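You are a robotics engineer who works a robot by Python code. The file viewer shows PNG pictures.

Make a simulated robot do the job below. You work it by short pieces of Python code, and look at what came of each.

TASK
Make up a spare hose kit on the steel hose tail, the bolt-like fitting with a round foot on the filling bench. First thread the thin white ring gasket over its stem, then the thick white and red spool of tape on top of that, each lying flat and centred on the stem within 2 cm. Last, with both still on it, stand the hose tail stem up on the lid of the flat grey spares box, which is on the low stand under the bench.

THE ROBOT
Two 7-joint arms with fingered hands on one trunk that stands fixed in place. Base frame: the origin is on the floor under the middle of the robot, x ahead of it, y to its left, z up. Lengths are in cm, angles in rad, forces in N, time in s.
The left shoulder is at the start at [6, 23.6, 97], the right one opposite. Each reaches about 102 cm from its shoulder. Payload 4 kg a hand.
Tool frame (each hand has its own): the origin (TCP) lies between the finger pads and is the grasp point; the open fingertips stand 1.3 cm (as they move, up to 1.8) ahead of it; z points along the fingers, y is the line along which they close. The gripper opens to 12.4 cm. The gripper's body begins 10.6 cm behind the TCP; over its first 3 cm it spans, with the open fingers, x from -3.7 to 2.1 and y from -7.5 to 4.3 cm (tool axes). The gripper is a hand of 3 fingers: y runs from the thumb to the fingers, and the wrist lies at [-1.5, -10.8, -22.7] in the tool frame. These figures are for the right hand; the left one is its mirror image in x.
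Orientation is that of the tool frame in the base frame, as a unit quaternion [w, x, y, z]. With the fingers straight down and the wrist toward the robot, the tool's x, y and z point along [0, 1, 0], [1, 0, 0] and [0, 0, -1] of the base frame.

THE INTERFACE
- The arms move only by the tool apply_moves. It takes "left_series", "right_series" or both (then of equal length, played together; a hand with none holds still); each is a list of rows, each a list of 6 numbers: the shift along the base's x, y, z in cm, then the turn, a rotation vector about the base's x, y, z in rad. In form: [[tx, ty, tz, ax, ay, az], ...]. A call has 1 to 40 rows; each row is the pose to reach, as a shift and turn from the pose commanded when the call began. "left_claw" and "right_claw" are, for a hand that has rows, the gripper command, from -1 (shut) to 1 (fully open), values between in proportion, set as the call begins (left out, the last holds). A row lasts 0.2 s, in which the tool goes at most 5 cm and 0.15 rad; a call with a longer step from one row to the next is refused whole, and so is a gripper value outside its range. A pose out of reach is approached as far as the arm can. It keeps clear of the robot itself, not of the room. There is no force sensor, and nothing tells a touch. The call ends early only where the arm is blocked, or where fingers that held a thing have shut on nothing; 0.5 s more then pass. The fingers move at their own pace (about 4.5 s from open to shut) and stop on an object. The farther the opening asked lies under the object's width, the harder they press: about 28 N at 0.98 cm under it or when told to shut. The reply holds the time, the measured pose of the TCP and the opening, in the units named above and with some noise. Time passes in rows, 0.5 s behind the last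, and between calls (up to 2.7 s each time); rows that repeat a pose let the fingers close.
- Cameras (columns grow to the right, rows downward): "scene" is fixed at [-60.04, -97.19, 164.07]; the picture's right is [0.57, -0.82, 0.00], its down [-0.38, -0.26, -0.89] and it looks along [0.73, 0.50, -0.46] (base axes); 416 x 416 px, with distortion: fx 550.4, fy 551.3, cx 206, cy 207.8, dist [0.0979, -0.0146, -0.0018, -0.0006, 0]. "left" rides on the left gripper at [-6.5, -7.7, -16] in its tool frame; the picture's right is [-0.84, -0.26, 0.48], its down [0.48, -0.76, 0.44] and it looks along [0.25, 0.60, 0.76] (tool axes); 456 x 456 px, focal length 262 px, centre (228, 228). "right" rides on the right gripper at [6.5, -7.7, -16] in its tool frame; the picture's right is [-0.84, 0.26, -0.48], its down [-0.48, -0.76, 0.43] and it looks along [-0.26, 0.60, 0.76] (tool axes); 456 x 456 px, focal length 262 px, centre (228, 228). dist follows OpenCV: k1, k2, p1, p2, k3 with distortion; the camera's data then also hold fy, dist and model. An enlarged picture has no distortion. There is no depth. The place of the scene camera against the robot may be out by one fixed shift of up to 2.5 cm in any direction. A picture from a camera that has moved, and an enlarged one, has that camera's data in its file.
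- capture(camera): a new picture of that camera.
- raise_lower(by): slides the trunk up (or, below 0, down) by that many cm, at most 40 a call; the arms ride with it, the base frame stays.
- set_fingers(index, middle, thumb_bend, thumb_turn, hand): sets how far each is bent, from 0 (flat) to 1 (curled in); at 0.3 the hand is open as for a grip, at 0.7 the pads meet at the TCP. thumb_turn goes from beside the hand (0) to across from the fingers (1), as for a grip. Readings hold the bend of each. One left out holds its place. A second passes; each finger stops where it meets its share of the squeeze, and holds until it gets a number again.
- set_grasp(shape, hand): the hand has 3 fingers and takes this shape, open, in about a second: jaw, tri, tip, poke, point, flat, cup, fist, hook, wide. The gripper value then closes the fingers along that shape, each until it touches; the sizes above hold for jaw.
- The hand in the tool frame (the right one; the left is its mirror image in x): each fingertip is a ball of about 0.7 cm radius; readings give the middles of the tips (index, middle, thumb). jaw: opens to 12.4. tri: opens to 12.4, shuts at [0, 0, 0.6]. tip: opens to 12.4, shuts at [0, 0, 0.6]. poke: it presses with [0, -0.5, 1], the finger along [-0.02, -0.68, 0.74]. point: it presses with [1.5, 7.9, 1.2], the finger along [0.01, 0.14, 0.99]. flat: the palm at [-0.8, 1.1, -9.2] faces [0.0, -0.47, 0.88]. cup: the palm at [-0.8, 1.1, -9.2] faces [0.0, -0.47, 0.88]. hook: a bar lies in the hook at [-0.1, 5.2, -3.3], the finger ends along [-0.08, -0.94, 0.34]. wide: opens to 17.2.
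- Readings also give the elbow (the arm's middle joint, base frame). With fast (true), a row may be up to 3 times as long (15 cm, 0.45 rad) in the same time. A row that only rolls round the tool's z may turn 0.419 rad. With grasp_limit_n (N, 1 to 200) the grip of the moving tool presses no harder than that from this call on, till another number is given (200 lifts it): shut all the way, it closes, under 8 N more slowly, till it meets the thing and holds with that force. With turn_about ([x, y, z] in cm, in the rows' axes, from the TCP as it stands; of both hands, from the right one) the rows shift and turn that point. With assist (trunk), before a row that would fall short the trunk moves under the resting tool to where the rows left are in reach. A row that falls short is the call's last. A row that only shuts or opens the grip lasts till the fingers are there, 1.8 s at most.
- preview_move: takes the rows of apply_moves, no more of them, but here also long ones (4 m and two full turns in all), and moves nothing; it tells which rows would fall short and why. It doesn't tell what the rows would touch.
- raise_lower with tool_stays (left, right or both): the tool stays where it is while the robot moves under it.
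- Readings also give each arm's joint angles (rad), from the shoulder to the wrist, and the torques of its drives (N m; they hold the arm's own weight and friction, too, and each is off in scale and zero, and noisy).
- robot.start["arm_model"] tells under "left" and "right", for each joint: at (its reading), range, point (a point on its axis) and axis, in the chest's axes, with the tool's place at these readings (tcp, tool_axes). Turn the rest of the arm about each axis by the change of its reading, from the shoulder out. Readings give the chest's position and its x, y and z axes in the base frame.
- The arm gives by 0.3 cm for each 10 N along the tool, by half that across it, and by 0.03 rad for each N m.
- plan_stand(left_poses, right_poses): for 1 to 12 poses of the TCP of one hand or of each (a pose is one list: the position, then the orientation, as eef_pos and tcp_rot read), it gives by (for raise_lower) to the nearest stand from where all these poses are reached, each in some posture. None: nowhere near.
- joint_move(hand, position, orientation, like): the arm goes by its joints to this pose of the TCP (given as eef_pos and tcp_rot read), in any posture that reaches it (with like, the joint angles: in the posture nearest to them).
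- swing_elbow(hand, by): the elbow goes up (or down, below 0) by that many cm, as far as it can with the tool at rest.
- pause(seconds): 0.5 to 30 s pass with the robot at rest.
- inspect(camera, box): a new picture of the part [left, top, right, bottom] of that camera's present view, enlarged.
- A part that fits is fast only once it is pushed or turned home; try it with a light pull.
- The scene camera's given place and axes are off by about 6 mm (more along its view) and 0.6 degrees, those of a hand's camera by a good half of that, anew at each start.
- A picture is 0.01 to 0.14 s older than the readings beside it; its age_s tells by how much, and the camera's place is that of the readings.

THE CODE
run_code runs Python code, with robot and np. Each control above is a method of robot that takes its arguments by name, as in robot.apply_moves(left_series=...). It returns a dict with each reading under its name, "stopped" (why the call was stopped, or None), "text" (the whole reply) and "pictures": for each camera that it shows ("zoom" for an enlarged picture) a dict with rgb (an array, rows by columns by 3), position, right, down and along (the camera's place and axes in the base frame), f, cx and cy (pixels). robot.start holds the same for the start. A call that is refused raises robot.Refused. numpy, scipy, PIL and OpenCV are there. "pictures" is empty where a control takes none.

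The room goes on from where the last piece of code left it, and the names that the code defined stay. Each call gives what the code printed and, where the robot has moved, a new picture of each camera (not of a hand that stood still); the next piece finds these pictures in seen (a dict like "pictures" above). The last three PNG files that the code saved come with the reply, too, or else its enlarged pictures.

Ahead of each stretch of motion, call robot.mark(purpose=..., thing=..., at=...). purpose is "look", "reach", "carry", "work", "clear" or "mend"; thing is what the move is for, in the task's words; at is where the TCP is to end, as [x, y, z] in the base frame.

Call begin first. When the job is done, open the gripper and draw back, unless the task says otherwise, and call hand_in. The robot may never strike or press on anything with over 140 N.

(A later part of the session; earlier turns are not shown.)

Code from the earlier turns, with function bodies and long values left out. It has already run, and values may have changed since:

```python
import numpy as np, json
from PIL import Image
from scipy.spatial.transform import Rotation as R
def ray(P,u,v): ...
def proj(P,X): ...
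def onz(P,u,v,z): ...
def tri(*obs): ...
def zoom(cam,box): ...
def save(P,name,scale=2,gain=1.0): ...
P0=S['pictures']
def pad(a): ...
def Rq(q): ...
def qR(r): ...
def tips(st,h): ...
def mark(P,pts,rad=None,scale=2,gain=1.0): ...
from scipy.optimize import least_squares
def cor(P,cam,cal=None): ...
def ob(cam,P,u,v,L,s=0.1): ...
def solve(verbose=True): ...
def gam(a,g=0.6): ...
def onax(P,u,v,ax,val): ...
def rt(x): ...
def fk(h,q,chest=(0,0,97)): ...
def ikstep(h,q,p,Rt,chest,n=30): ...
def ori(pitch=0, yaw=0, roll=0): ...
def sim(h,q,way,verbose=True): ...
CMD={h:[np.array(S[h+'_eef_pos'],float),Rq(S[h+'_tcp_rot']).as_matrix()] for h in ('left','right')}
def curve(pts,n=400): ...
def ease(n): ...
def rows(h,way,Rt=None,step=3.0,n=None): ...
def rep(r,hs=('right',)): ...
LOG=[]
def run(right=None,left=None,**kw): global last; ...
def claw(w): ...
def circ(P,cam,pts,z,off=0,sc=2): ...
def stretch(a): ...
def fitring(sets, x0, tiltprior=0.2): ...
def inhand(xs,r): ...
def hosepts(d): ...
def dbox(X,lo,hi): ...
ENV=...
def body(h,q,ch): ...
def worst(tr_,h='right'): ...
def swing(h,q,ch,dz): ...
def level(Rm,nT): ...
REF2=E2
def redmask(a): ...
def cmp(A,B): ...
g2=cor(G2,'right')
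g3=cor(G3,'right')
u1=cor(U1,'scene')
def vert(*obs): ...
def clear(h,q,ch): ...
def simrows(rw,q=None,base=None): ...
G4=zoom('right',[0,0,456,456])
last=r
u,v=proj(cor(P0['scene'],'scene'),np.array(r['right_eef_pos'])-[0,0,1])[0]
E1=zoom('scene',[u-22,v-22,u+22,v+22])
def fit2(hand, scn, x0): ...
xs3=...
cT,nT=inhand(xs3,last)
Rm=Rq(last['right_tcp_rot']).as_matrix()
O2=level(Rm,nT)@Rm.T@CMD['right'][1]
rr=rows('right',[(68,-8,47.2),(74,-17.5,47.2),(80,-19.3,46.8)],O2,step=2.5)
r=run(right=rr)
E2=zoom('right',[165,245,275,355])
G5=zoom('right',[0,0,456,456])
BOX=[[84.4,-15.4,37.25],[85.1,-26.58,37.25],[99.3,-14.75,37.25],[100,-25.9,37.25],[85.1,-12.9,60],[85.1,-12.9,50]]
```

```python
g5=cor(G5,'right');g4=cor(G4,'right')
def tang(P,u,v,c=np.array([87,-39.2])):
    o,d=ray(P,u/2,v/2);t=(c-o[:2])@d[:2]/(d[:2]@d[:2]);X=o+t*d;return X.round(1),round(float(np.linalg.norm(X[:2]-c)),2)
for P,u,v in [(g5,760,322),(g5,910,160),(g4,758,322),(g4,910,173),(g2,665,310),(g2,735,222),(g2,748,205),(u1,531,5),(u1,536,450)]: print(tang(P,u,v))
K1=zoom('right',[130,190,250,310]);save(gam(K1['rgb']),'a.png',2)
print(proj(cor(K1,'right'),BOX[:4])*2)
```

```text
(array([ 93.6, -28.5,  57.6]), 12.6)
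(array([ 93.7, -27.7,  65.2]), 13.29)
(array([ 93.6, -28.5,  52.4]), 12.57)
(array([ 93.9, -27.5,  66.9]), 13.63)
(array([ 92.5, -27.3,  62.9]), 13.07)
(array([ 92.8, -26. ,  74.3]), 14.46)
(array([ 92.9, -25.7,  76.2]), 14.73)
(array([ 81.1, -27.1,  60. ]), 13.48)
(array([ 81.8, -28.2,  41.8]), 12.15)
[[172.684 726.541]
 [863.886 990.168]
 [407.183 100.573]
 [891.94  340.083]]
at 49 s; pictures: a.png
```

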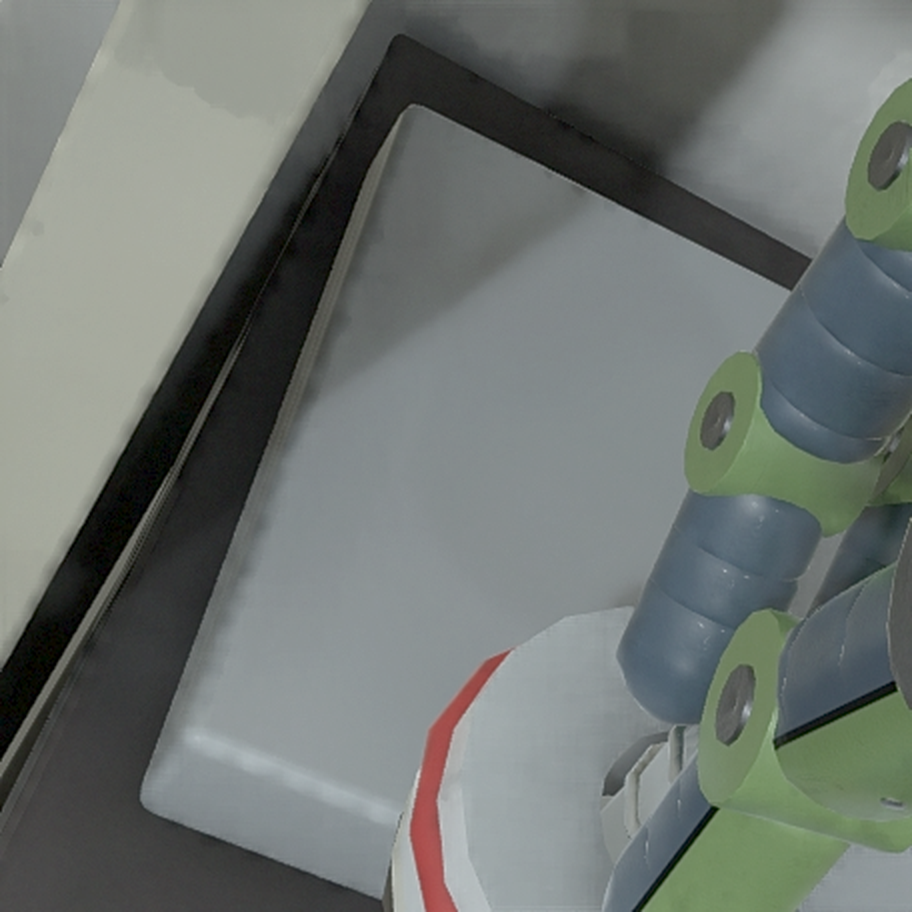

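```python
k1=cor(K1,'right')
print(tri((k1,410/2,104/2),(u1,434/2,177/2)),tri((k1,180/2,736/2),(u1,247/2,383/2),(g3,515/2,806/2)))
rr=rows('right',[(90.5,-20.0,45.5),(90.5,-20.05,42.3)],None,step=1.8)
t=simrows(rr);pv=robot.preview_move(right_series=rr);print(pv['text'])
assert 'every row is in reach' in pv['text']
r=run(right=rr)
print(clear('right',np.array(r['right_joint angles']),r['chest position']))
E2=zoom('right',[165,245,275,355]);cmp(REF2,E2);REF3=E2
K2=zoom('right',[80,190,300,410]);Image.fromarray(gam(mark(cor(K2,'right'),BOX))).save('a.png');print(proj(cor(K2,'right'),BOX[:4])*2)
K3=zoom('scene',[225,255,305,335]);save(gam(K3['rgb']),'b.png',2)
```

```text
(array([ 99.151, -14.82 ,  37.34 ]), [0.012539165160222545, 0.012539165160234346]) (array([ 84.312, -15.453,  37.306]), [0.09118245810769347, 0.01060834125380519, 0.08351592774589885])
q [ 0.49  1.33  1.09  1.18 -2.14  0.76  0.98] elbow [ 42.1 -40.5  65.9] max q4 1.64 {'bench': 9.0, 'hose': 3.5, 'bucket': 1.2, 'panel': 3.5, 'valve': 2.2, 'stand': 1.3}
every row is in reach
right fingertips at the last pose, as now bent (base frame): [[91.6, -19.3, 42.5], [92.1, -21.0, 42.5], [89.6, -20.1, 41.5]]
t 51.1 stopped None chest [0.25, -0.01, 63.96]
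right [90.3, -19.97, 42.63] cmd [ 90.5  -20.05  42.3 ] [0.083, 0.702, 0.7, 0.098] w 1.15 elbow [42.04, -40.8, 66.47]
 tips [[0.81, 1.22, 0.43], [-0.88, 1.62, 0.52], [0.04, -1.03, 0.82]] bend [0.67, 0.63, 0.67, 1.0]
 base tips [[91.59, -19.16, 42.54], [92.0, -20.85, 42.52], [89.51, -19.91, 41.58]]
 q [0.49, 1.319, 1.084, 1.194, -2.147, 0.764, 1.0] tau [-9.66, -28.04, 10.14, -0.87, -0.52, -0.7, 0.14]
{'bench': np.float64(12.74356036849517), 'hose': np.float64(9.508578677172904), 'bucket': np.float64(1.4551333206464463), 'panel': np.float64(3.6567198310068463), 'valve': np.float64(9.418218539531033), 'stand': np.float64(1.892867375297591)}
6173 160.4 312.41 79 401
6063 159.9 311.85 79 401
[[118.719 807.266]
 [743.37  967.307]
 [374.588 157.903]
 [740.425 326.214]]
at 51 s; pictures: scene, right, a.png, b.png
```

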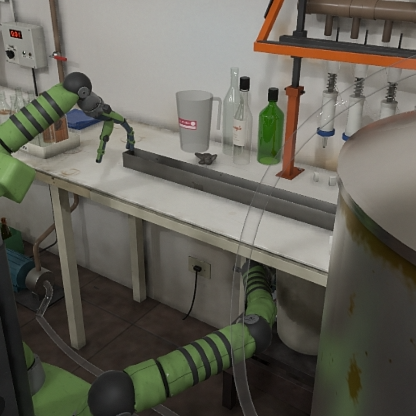

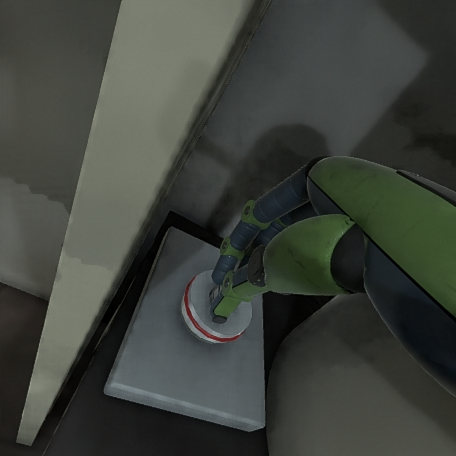

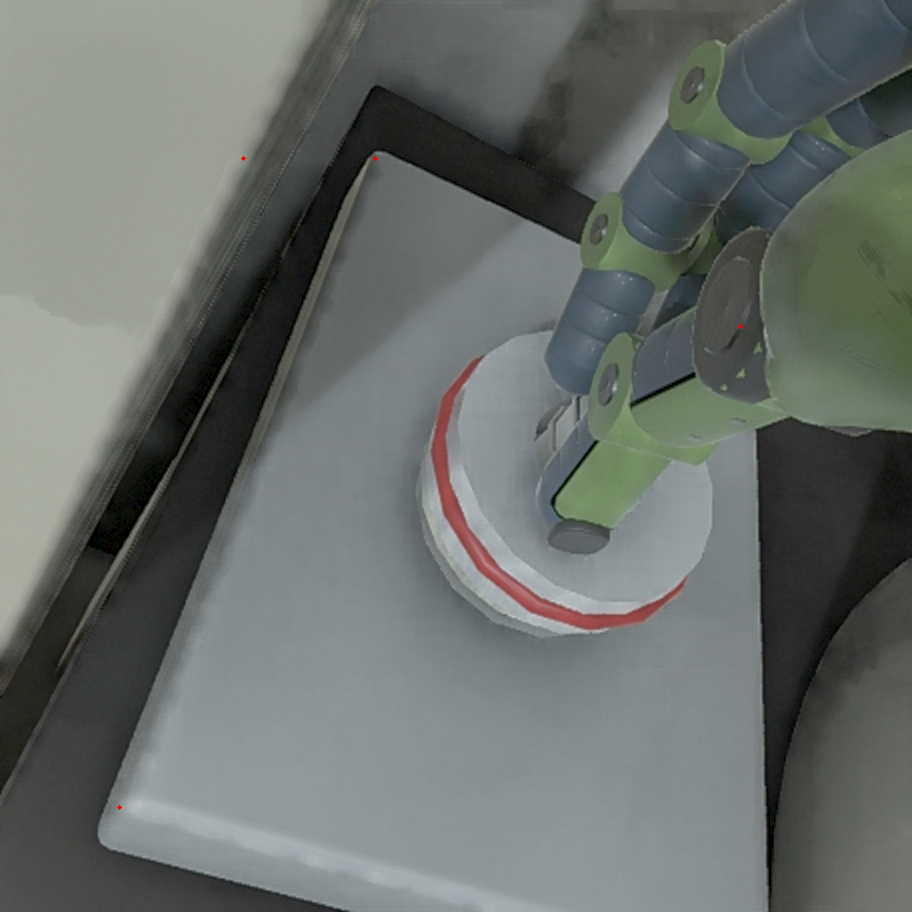

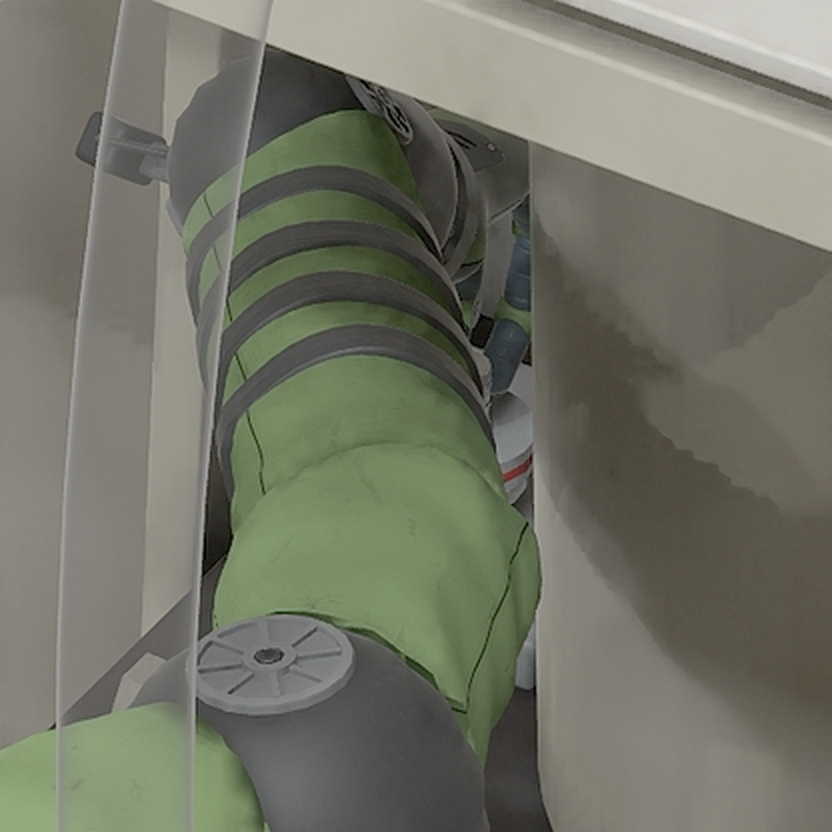

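```python
k2=cor(K2,'right')
print(tri((k1,414/2,104/2),(k2,379/2,151/2)),tri((k1,196/2,739/2),(k2,140/2,805/2)),tri((k1,145/2,806/2),(k2,102/2,845/2)))
Rm=Rq(last['right_tcp_rot']).as_matrix();print('foot bottom',np.array(last['right_eef_pos'])+Rm@(cT-2.4*nT),'axis',Rm@nT)
print('right edge',onz(k2,756/2,440/2,37.2),onz(k2,768/2,900/2,37.2))
```

```text
(array([100.934, -14.936,  36.01 ]), [0.0687728309754003, 0.06877283097539805]) (array([ 84.624, -15.762,  36.873]), [0.04264092227957254, 0.04264092227957822]) (array([ 84.443, -15.669,  35.151]), [0.04793742090819421, 0.047937420908191655])
foot bottom [ 90.966 -20.153  38.448] axis [0.001 0.003 1.   ]
right edge [ 96.47  -26.567  37.2  ] [ 86.291 -27.127  37.2  ]
at 51 s; pictures: none, as the robot has not moved
```

```python
r=run(right=[[0,0,-0.4,0,0,0],[0,0,-0.85,0,0,0],[0,0,-1.15,0,0,0],[0,0,-1.35,0,0,0]])
E2=zoom('right',[165,245,275,355]);save(cmp(REF3,E2),'a.png',2,1.4)
K3=zoom('scene',[255,285,295,325]);save(gam(K3['rgb']),'b.png',2)
```

```text
t 52.0 stopped None chest [0.21, -0.0, 63.98]
right [90.3, -20.09, 41.75] cmd [ 90.5  -20.05  40.95] [0.084, 0.701, 0.701, 0.101] w 1.13 elbow [41.8, -40.61, 66.28]
 tips [[0.81, 1.22, 0.43], [-0.88, 1.62, 0.52], [-0.04, -1.03, 0.83]] bend [0.67, 0.63, 0.68, 1.0]
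 base tips [[91.59, -19.27, 41.67], [92.0, -20.96, 41.65], [89.52, -20.11, 40.68]]
 q [0.494, 1.328, 1.073, 1.194, -2.166, 0.754, 1.018] tau [-7.72, -21.88, 6.41, 0.04, 0.1, 0.08, 0.05]
6063 159.9 311.85 79 401
6062 160.71 310.84 80 400
at 52 s; pictures: scene, right, a.png, b.png
```

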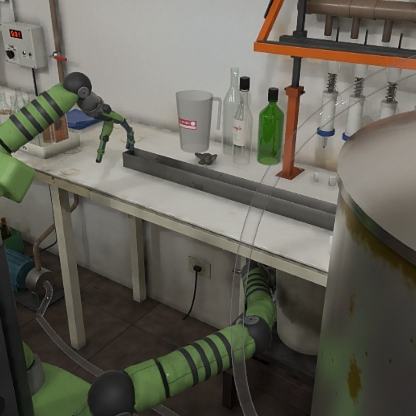

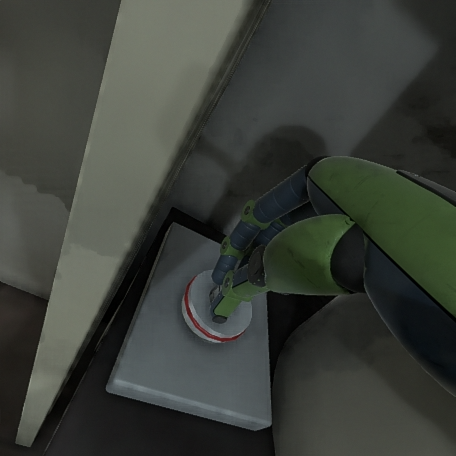

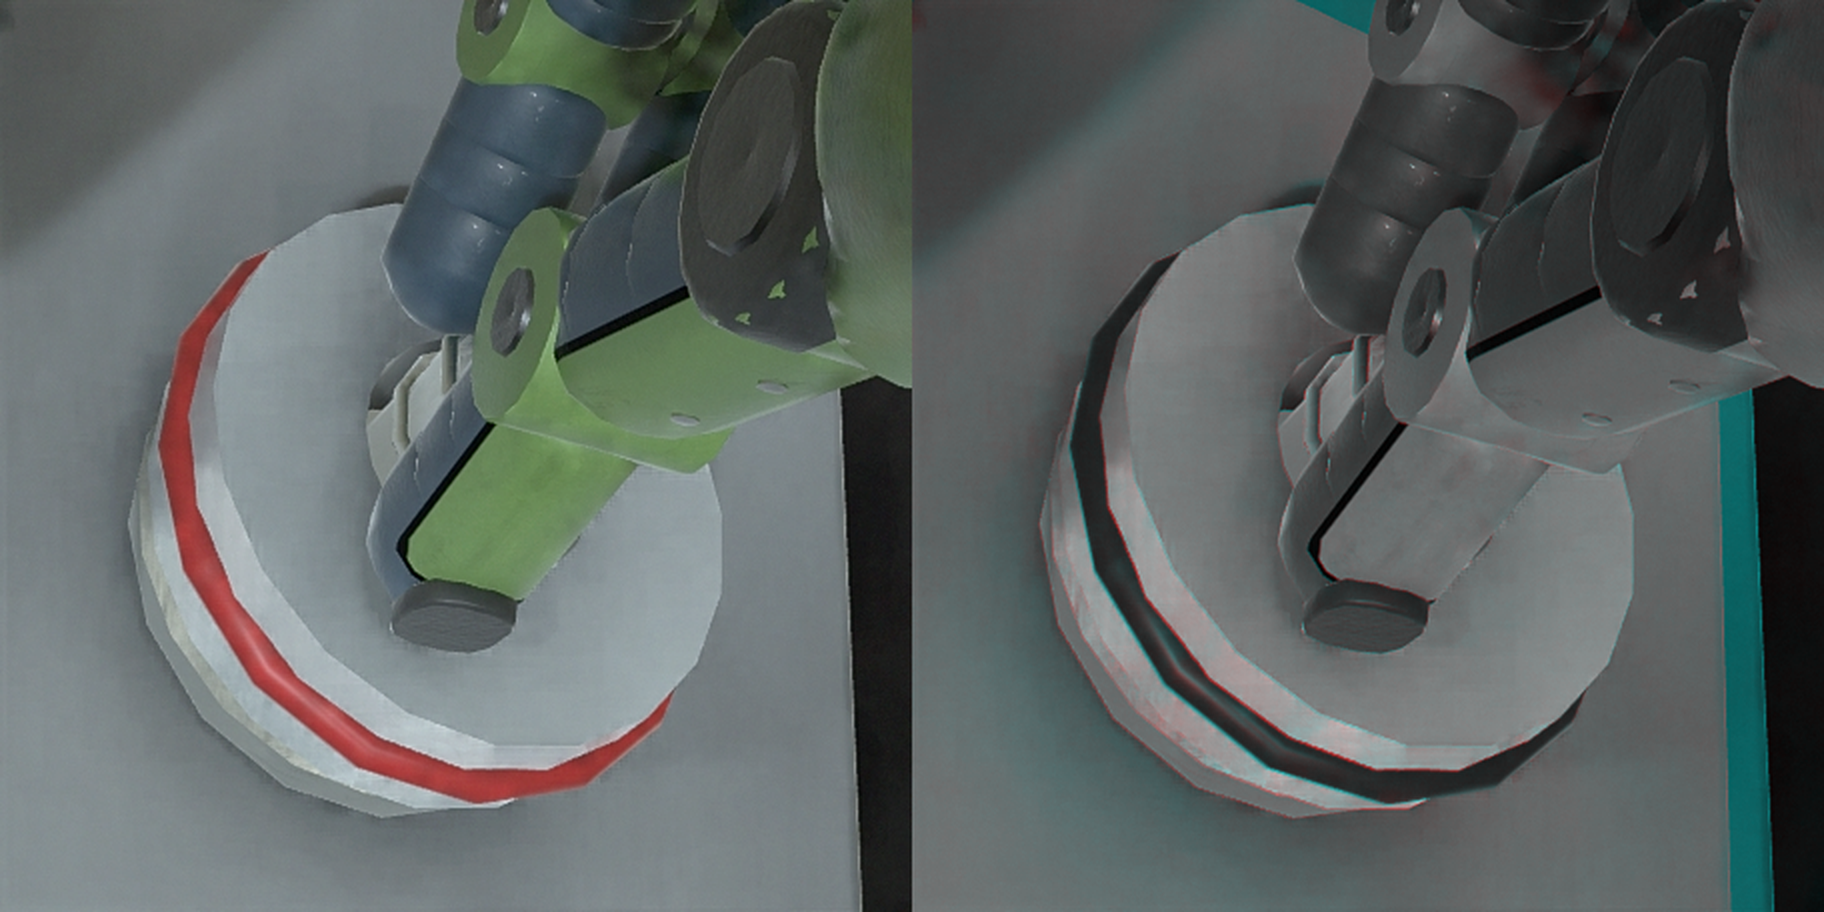

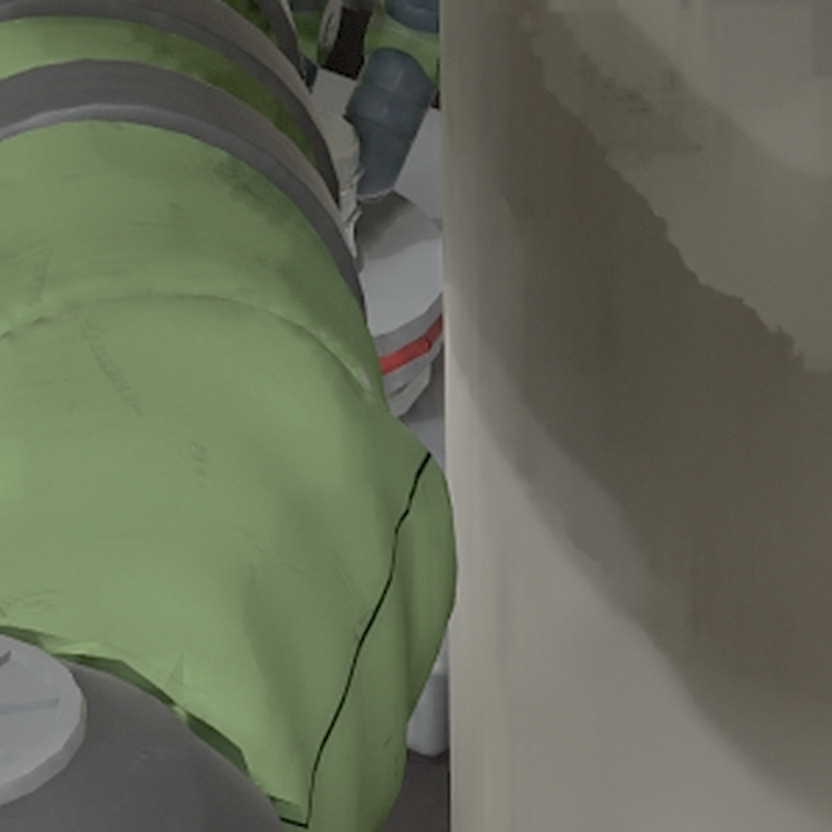

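```python
robot.mark(purpose='clear',thing='steel hose tail with gasket and spool',at=[76,-17.5,47.5])
r=run(right=[[0,0,z,0,0,0] for z in (0.45,0.55,0.65,0.85,1.3,2.1,3.1,4.1,4.7)],right_claw=claw(4.8))
K4=zoom('right',[110,240,290,420]);save(gam(K4['rgb']),'a.png',2)
```

```text
t 54.2 stopped None chest [0.2, 0.03, 63.98]
right [90.26, -19.98, 45.88] cmd [ 90.5  -20.05  45.65] [0.082, 0.702, 0.701, 0.101] w 4.79 elbow [41.77, -40.55, 68.1]
 tips [[0.77, 3.1, 0.51], [-0.95, 3.06, 0.54], [0.01, -3.25, 0.7]] bend [0.54, 0.55, 0.55, 1.0]
 base tips [[93.39, -19.21, 46.2], [93.36, -20.93, 46.12], [87.3, -19.94, 44.37]]
 q [0.482, 1.278, 1.108, 1.197, -2.094, 0.796, 0.963] tau [-9.34, -27.36, 10.04, -1.01, -0.35, -0.46, 0.16]
at 54 s; pictures: scene, right, a.png
```

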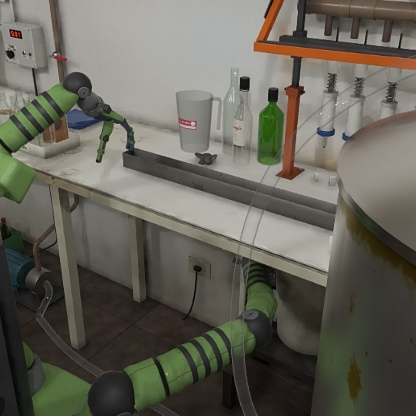

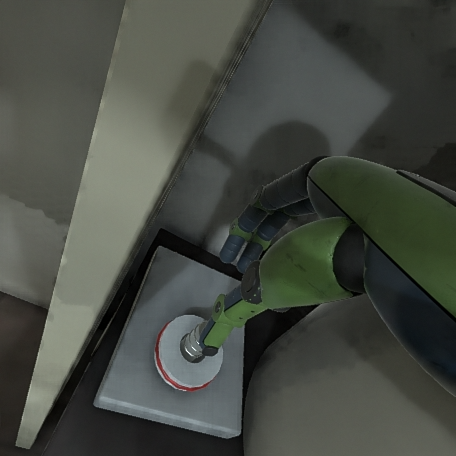

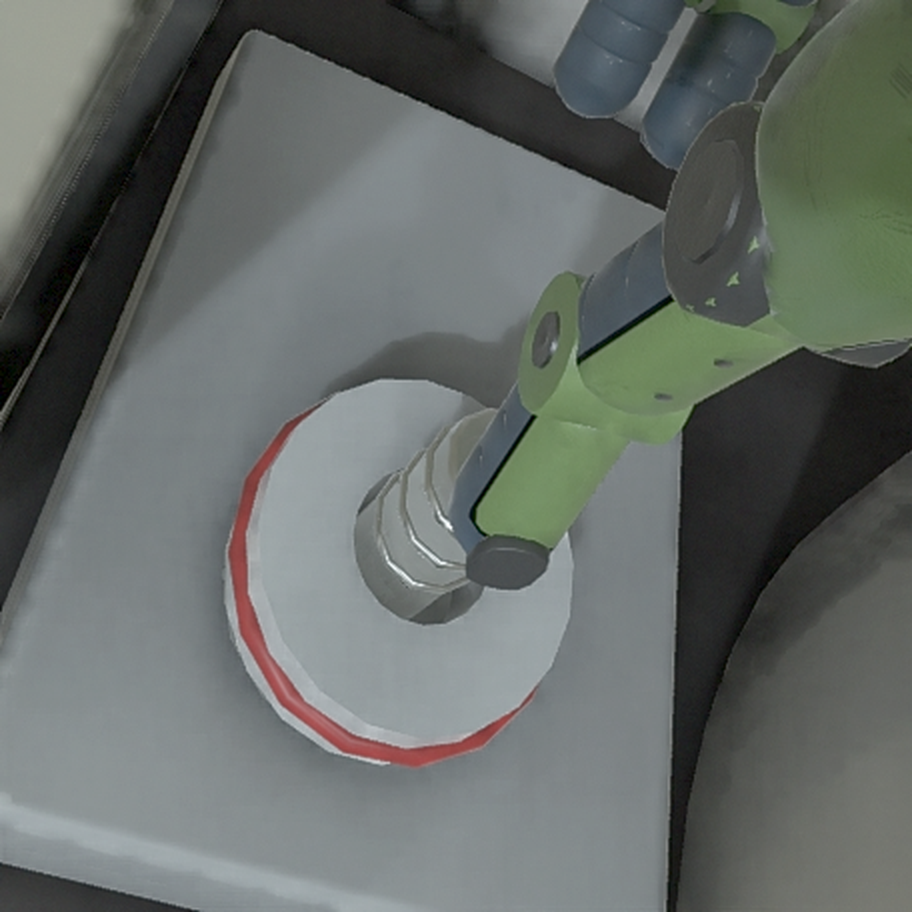

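```python
rr=rows('right',[(84,-19.6,47.2),(74.5,-17,48)],None,step=2.5)
t=simrows(rr)
r=run(right=rr,right_claw=1)
u,v=proj(cor(r['pictures']['right'] if 'right' in r['pictures'] else robot.capture(camera='right')['pictures']['right'],'right'),[91,-20.2,39.5])[0];print(u,v)
K5=zoom('right',[u-45,v-45,u+45,v+45]);save(gam(K5['rgb']),'a.png',2)
save(gam(zoom('scene',[205,250,315,360])['rgb']),'b.png',2)
```

```text
q [ 0.7   1.09  1.18  1.85 -2.26  1.02  1.38] elbow [ 36.  -48.4  72.9] max q4 1.85 {'bench': 7.4, 'hose': 1.6, 'bucket': 1.3, 'panel': 3.1, 'valve': 2.2, 'stand': 4.8}
t 56.6 stopped None chest [0.18, 0.02, 64.01]
right [74.49, -16.98, 48.37] cmd [ 74.5 -17.   48. ] [0.083, 0.702, 0.7, 0.101] w 11.66 elbow [35.92, -48.52, 72.92]
 tips [[0.88, 6.96, 0.45], [-0.96, 6.86, 0.48], [-0.01, -6.91, 0.24]] bend [0.3, 0.3, 0.1, 0.98]
 base tips [[81.33, -16.13, 49.75], [81.24, -17.97, 49.65], [67.88, -16.94, 46.36]]
 q [0.698, 1.091, 1.187, 1.857, -2.264, 1.028, 1.381] tau [-8.04, -22.3, 10.94, -1.72, -0.59, -0.13, 0.07]
231.0611370756809 238.35417672169456
at 57 s; pictures: scene, right, a.png, b.png
```

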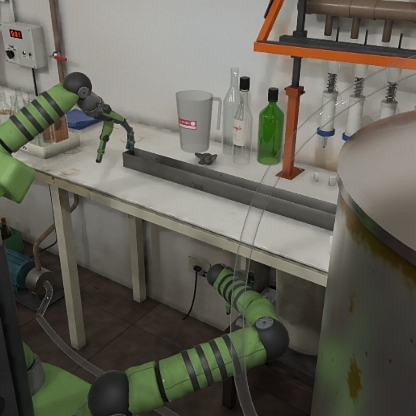

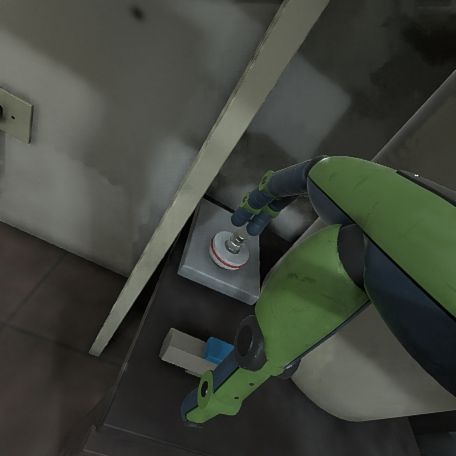

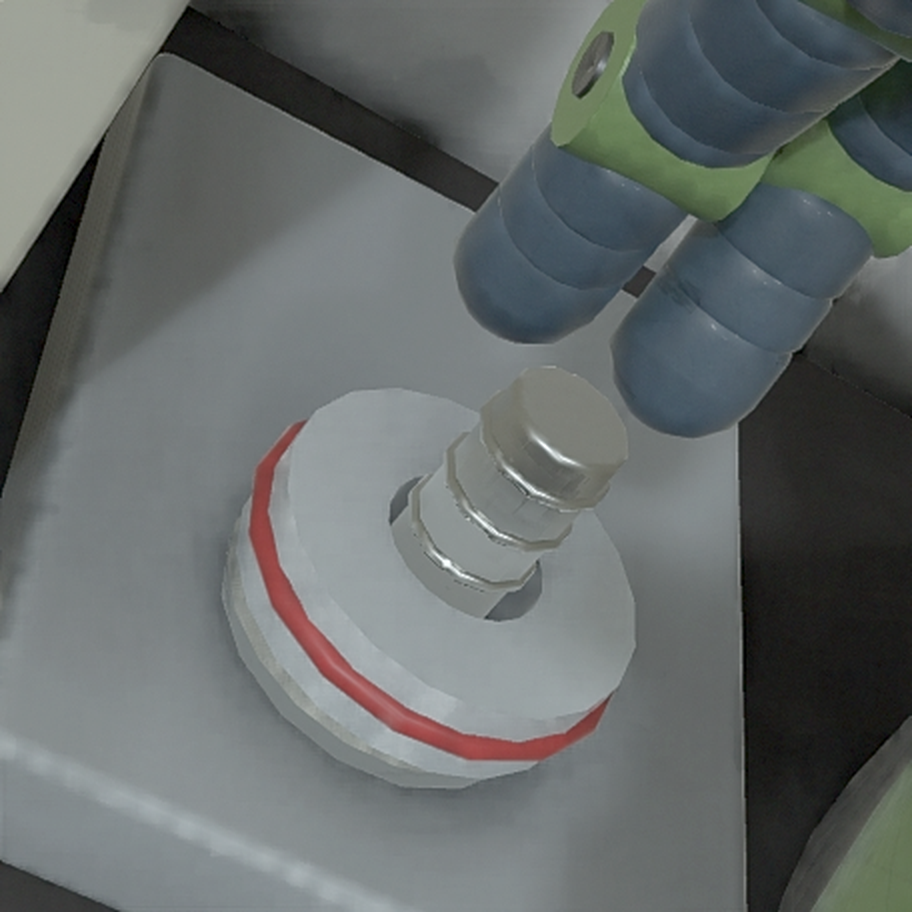

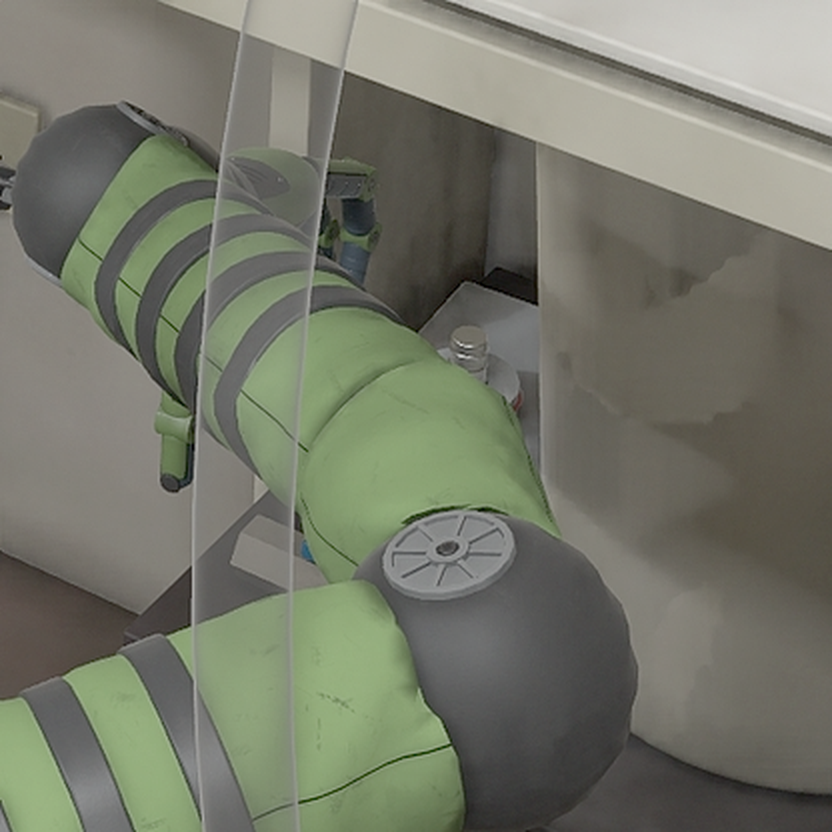

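```python
xs=fitring([(K5,'right',[(352,391),(402,389),(457,402),(315,410),(293,448),(288,494),(300,548),(330,603),(378,655),(435,694),(494,717),(550,721),(594,707),(625,677),(637,632),(630,582)],2.7,0,0),
            (K4,'right',[(375,379),(426,380),(330,397),(291,433),(266,483),(256,540),(263,602),(289,660),(330,707),(384,735),(441,741),(494,724),(537,686),(564,632),(574,572)],2.7,0,0)],[91,-20.2,40],2)
circ(K5,'right',[(526,368),(558,367),(595,384),(620,414),(628,445),(612,468),(578,474),(540,455),(513,425),(503,392)],xs[2]+2.5)
print('fingertip to stem top',np.linalg.norm(tips(last,'right')-[xs[0],xs[1],42.5],axis=1))
now=robot.capture(camera='scene')['pictures']['scene']
save(np.hstack([P0['scene']['rgb'],now['rgb']]),'a.png',2,1.2)
```

```text
ring [ 88.535 -20.222  40.24 ] tilt deg [-0.386 -0.149] rms 0.014
circle [ 88.778 -20.179  42.74 ] d 1.88 rms 0.051
fingertip to stem top [11.011 10.459 21.27 ]
at 59 s; pictures: a.png
```

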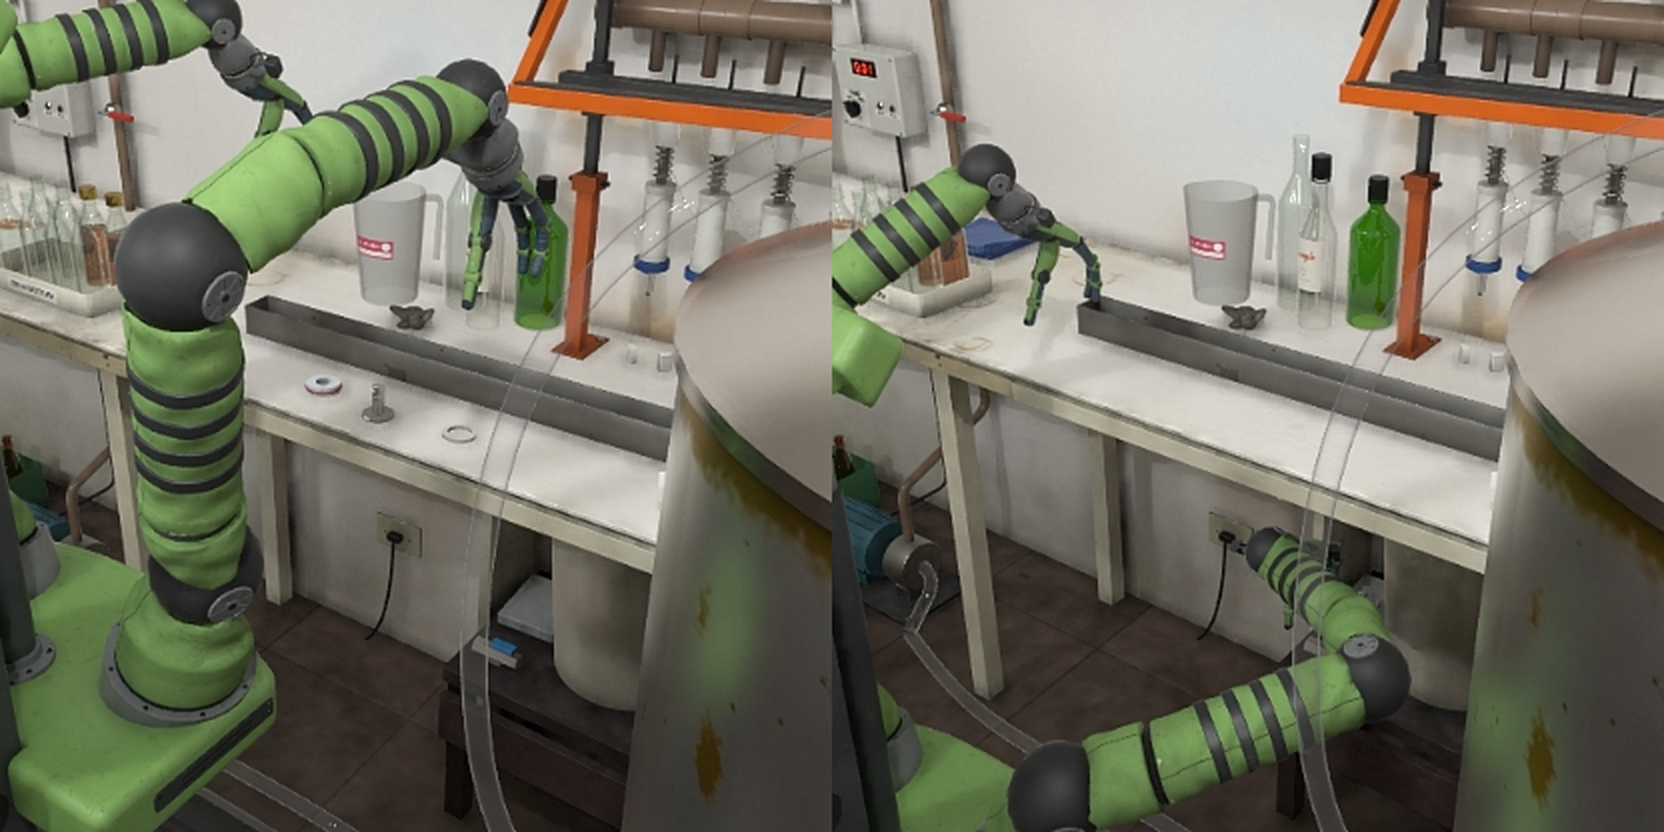

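```python
K6=zoom('right',[165,190,285,310]);k6=cor(K6,'right')
a=np.linspace(0,2*np.pi,24,endpoint=False)
foot=np.stack([88.75+2.5*np.cos(a),-20.2+2.5*np.sin(a),a*0+37.7],1)
Image.fromarray(gam(mark(k6,np.vstack([BOX[:4],foot])))).save('a.png')
k5=cor(K5,'right');print('far left corner',onz(k5,163/2,53/2,37.3),'front edge',onz(k5,2,742/2,37.5),onz(k5,370/2,905/2,37.5))
```

```text
far left corner [ 99.456 -14.694  37.3  ] front edge [ 84.491 -15.78   37.5  ] [ 84.698 -20.961  37.5  ]
at 61 s; pictures: a.png
```

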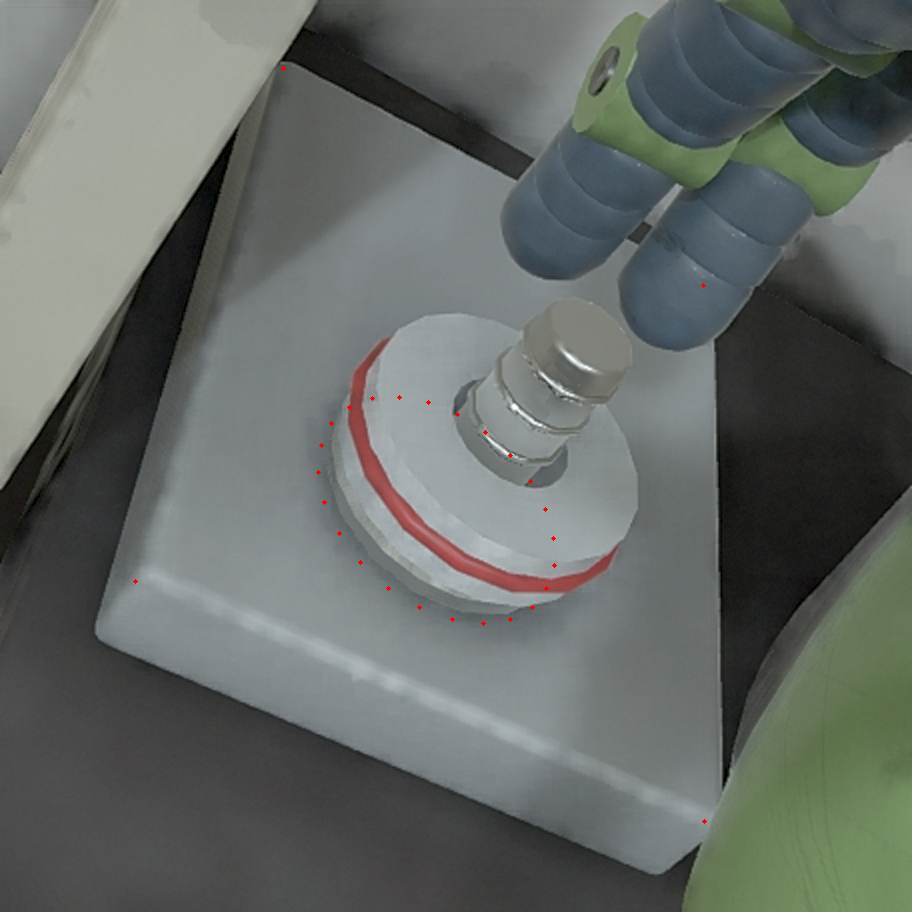

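Request:
hand_in()

```text
Handed in.
```

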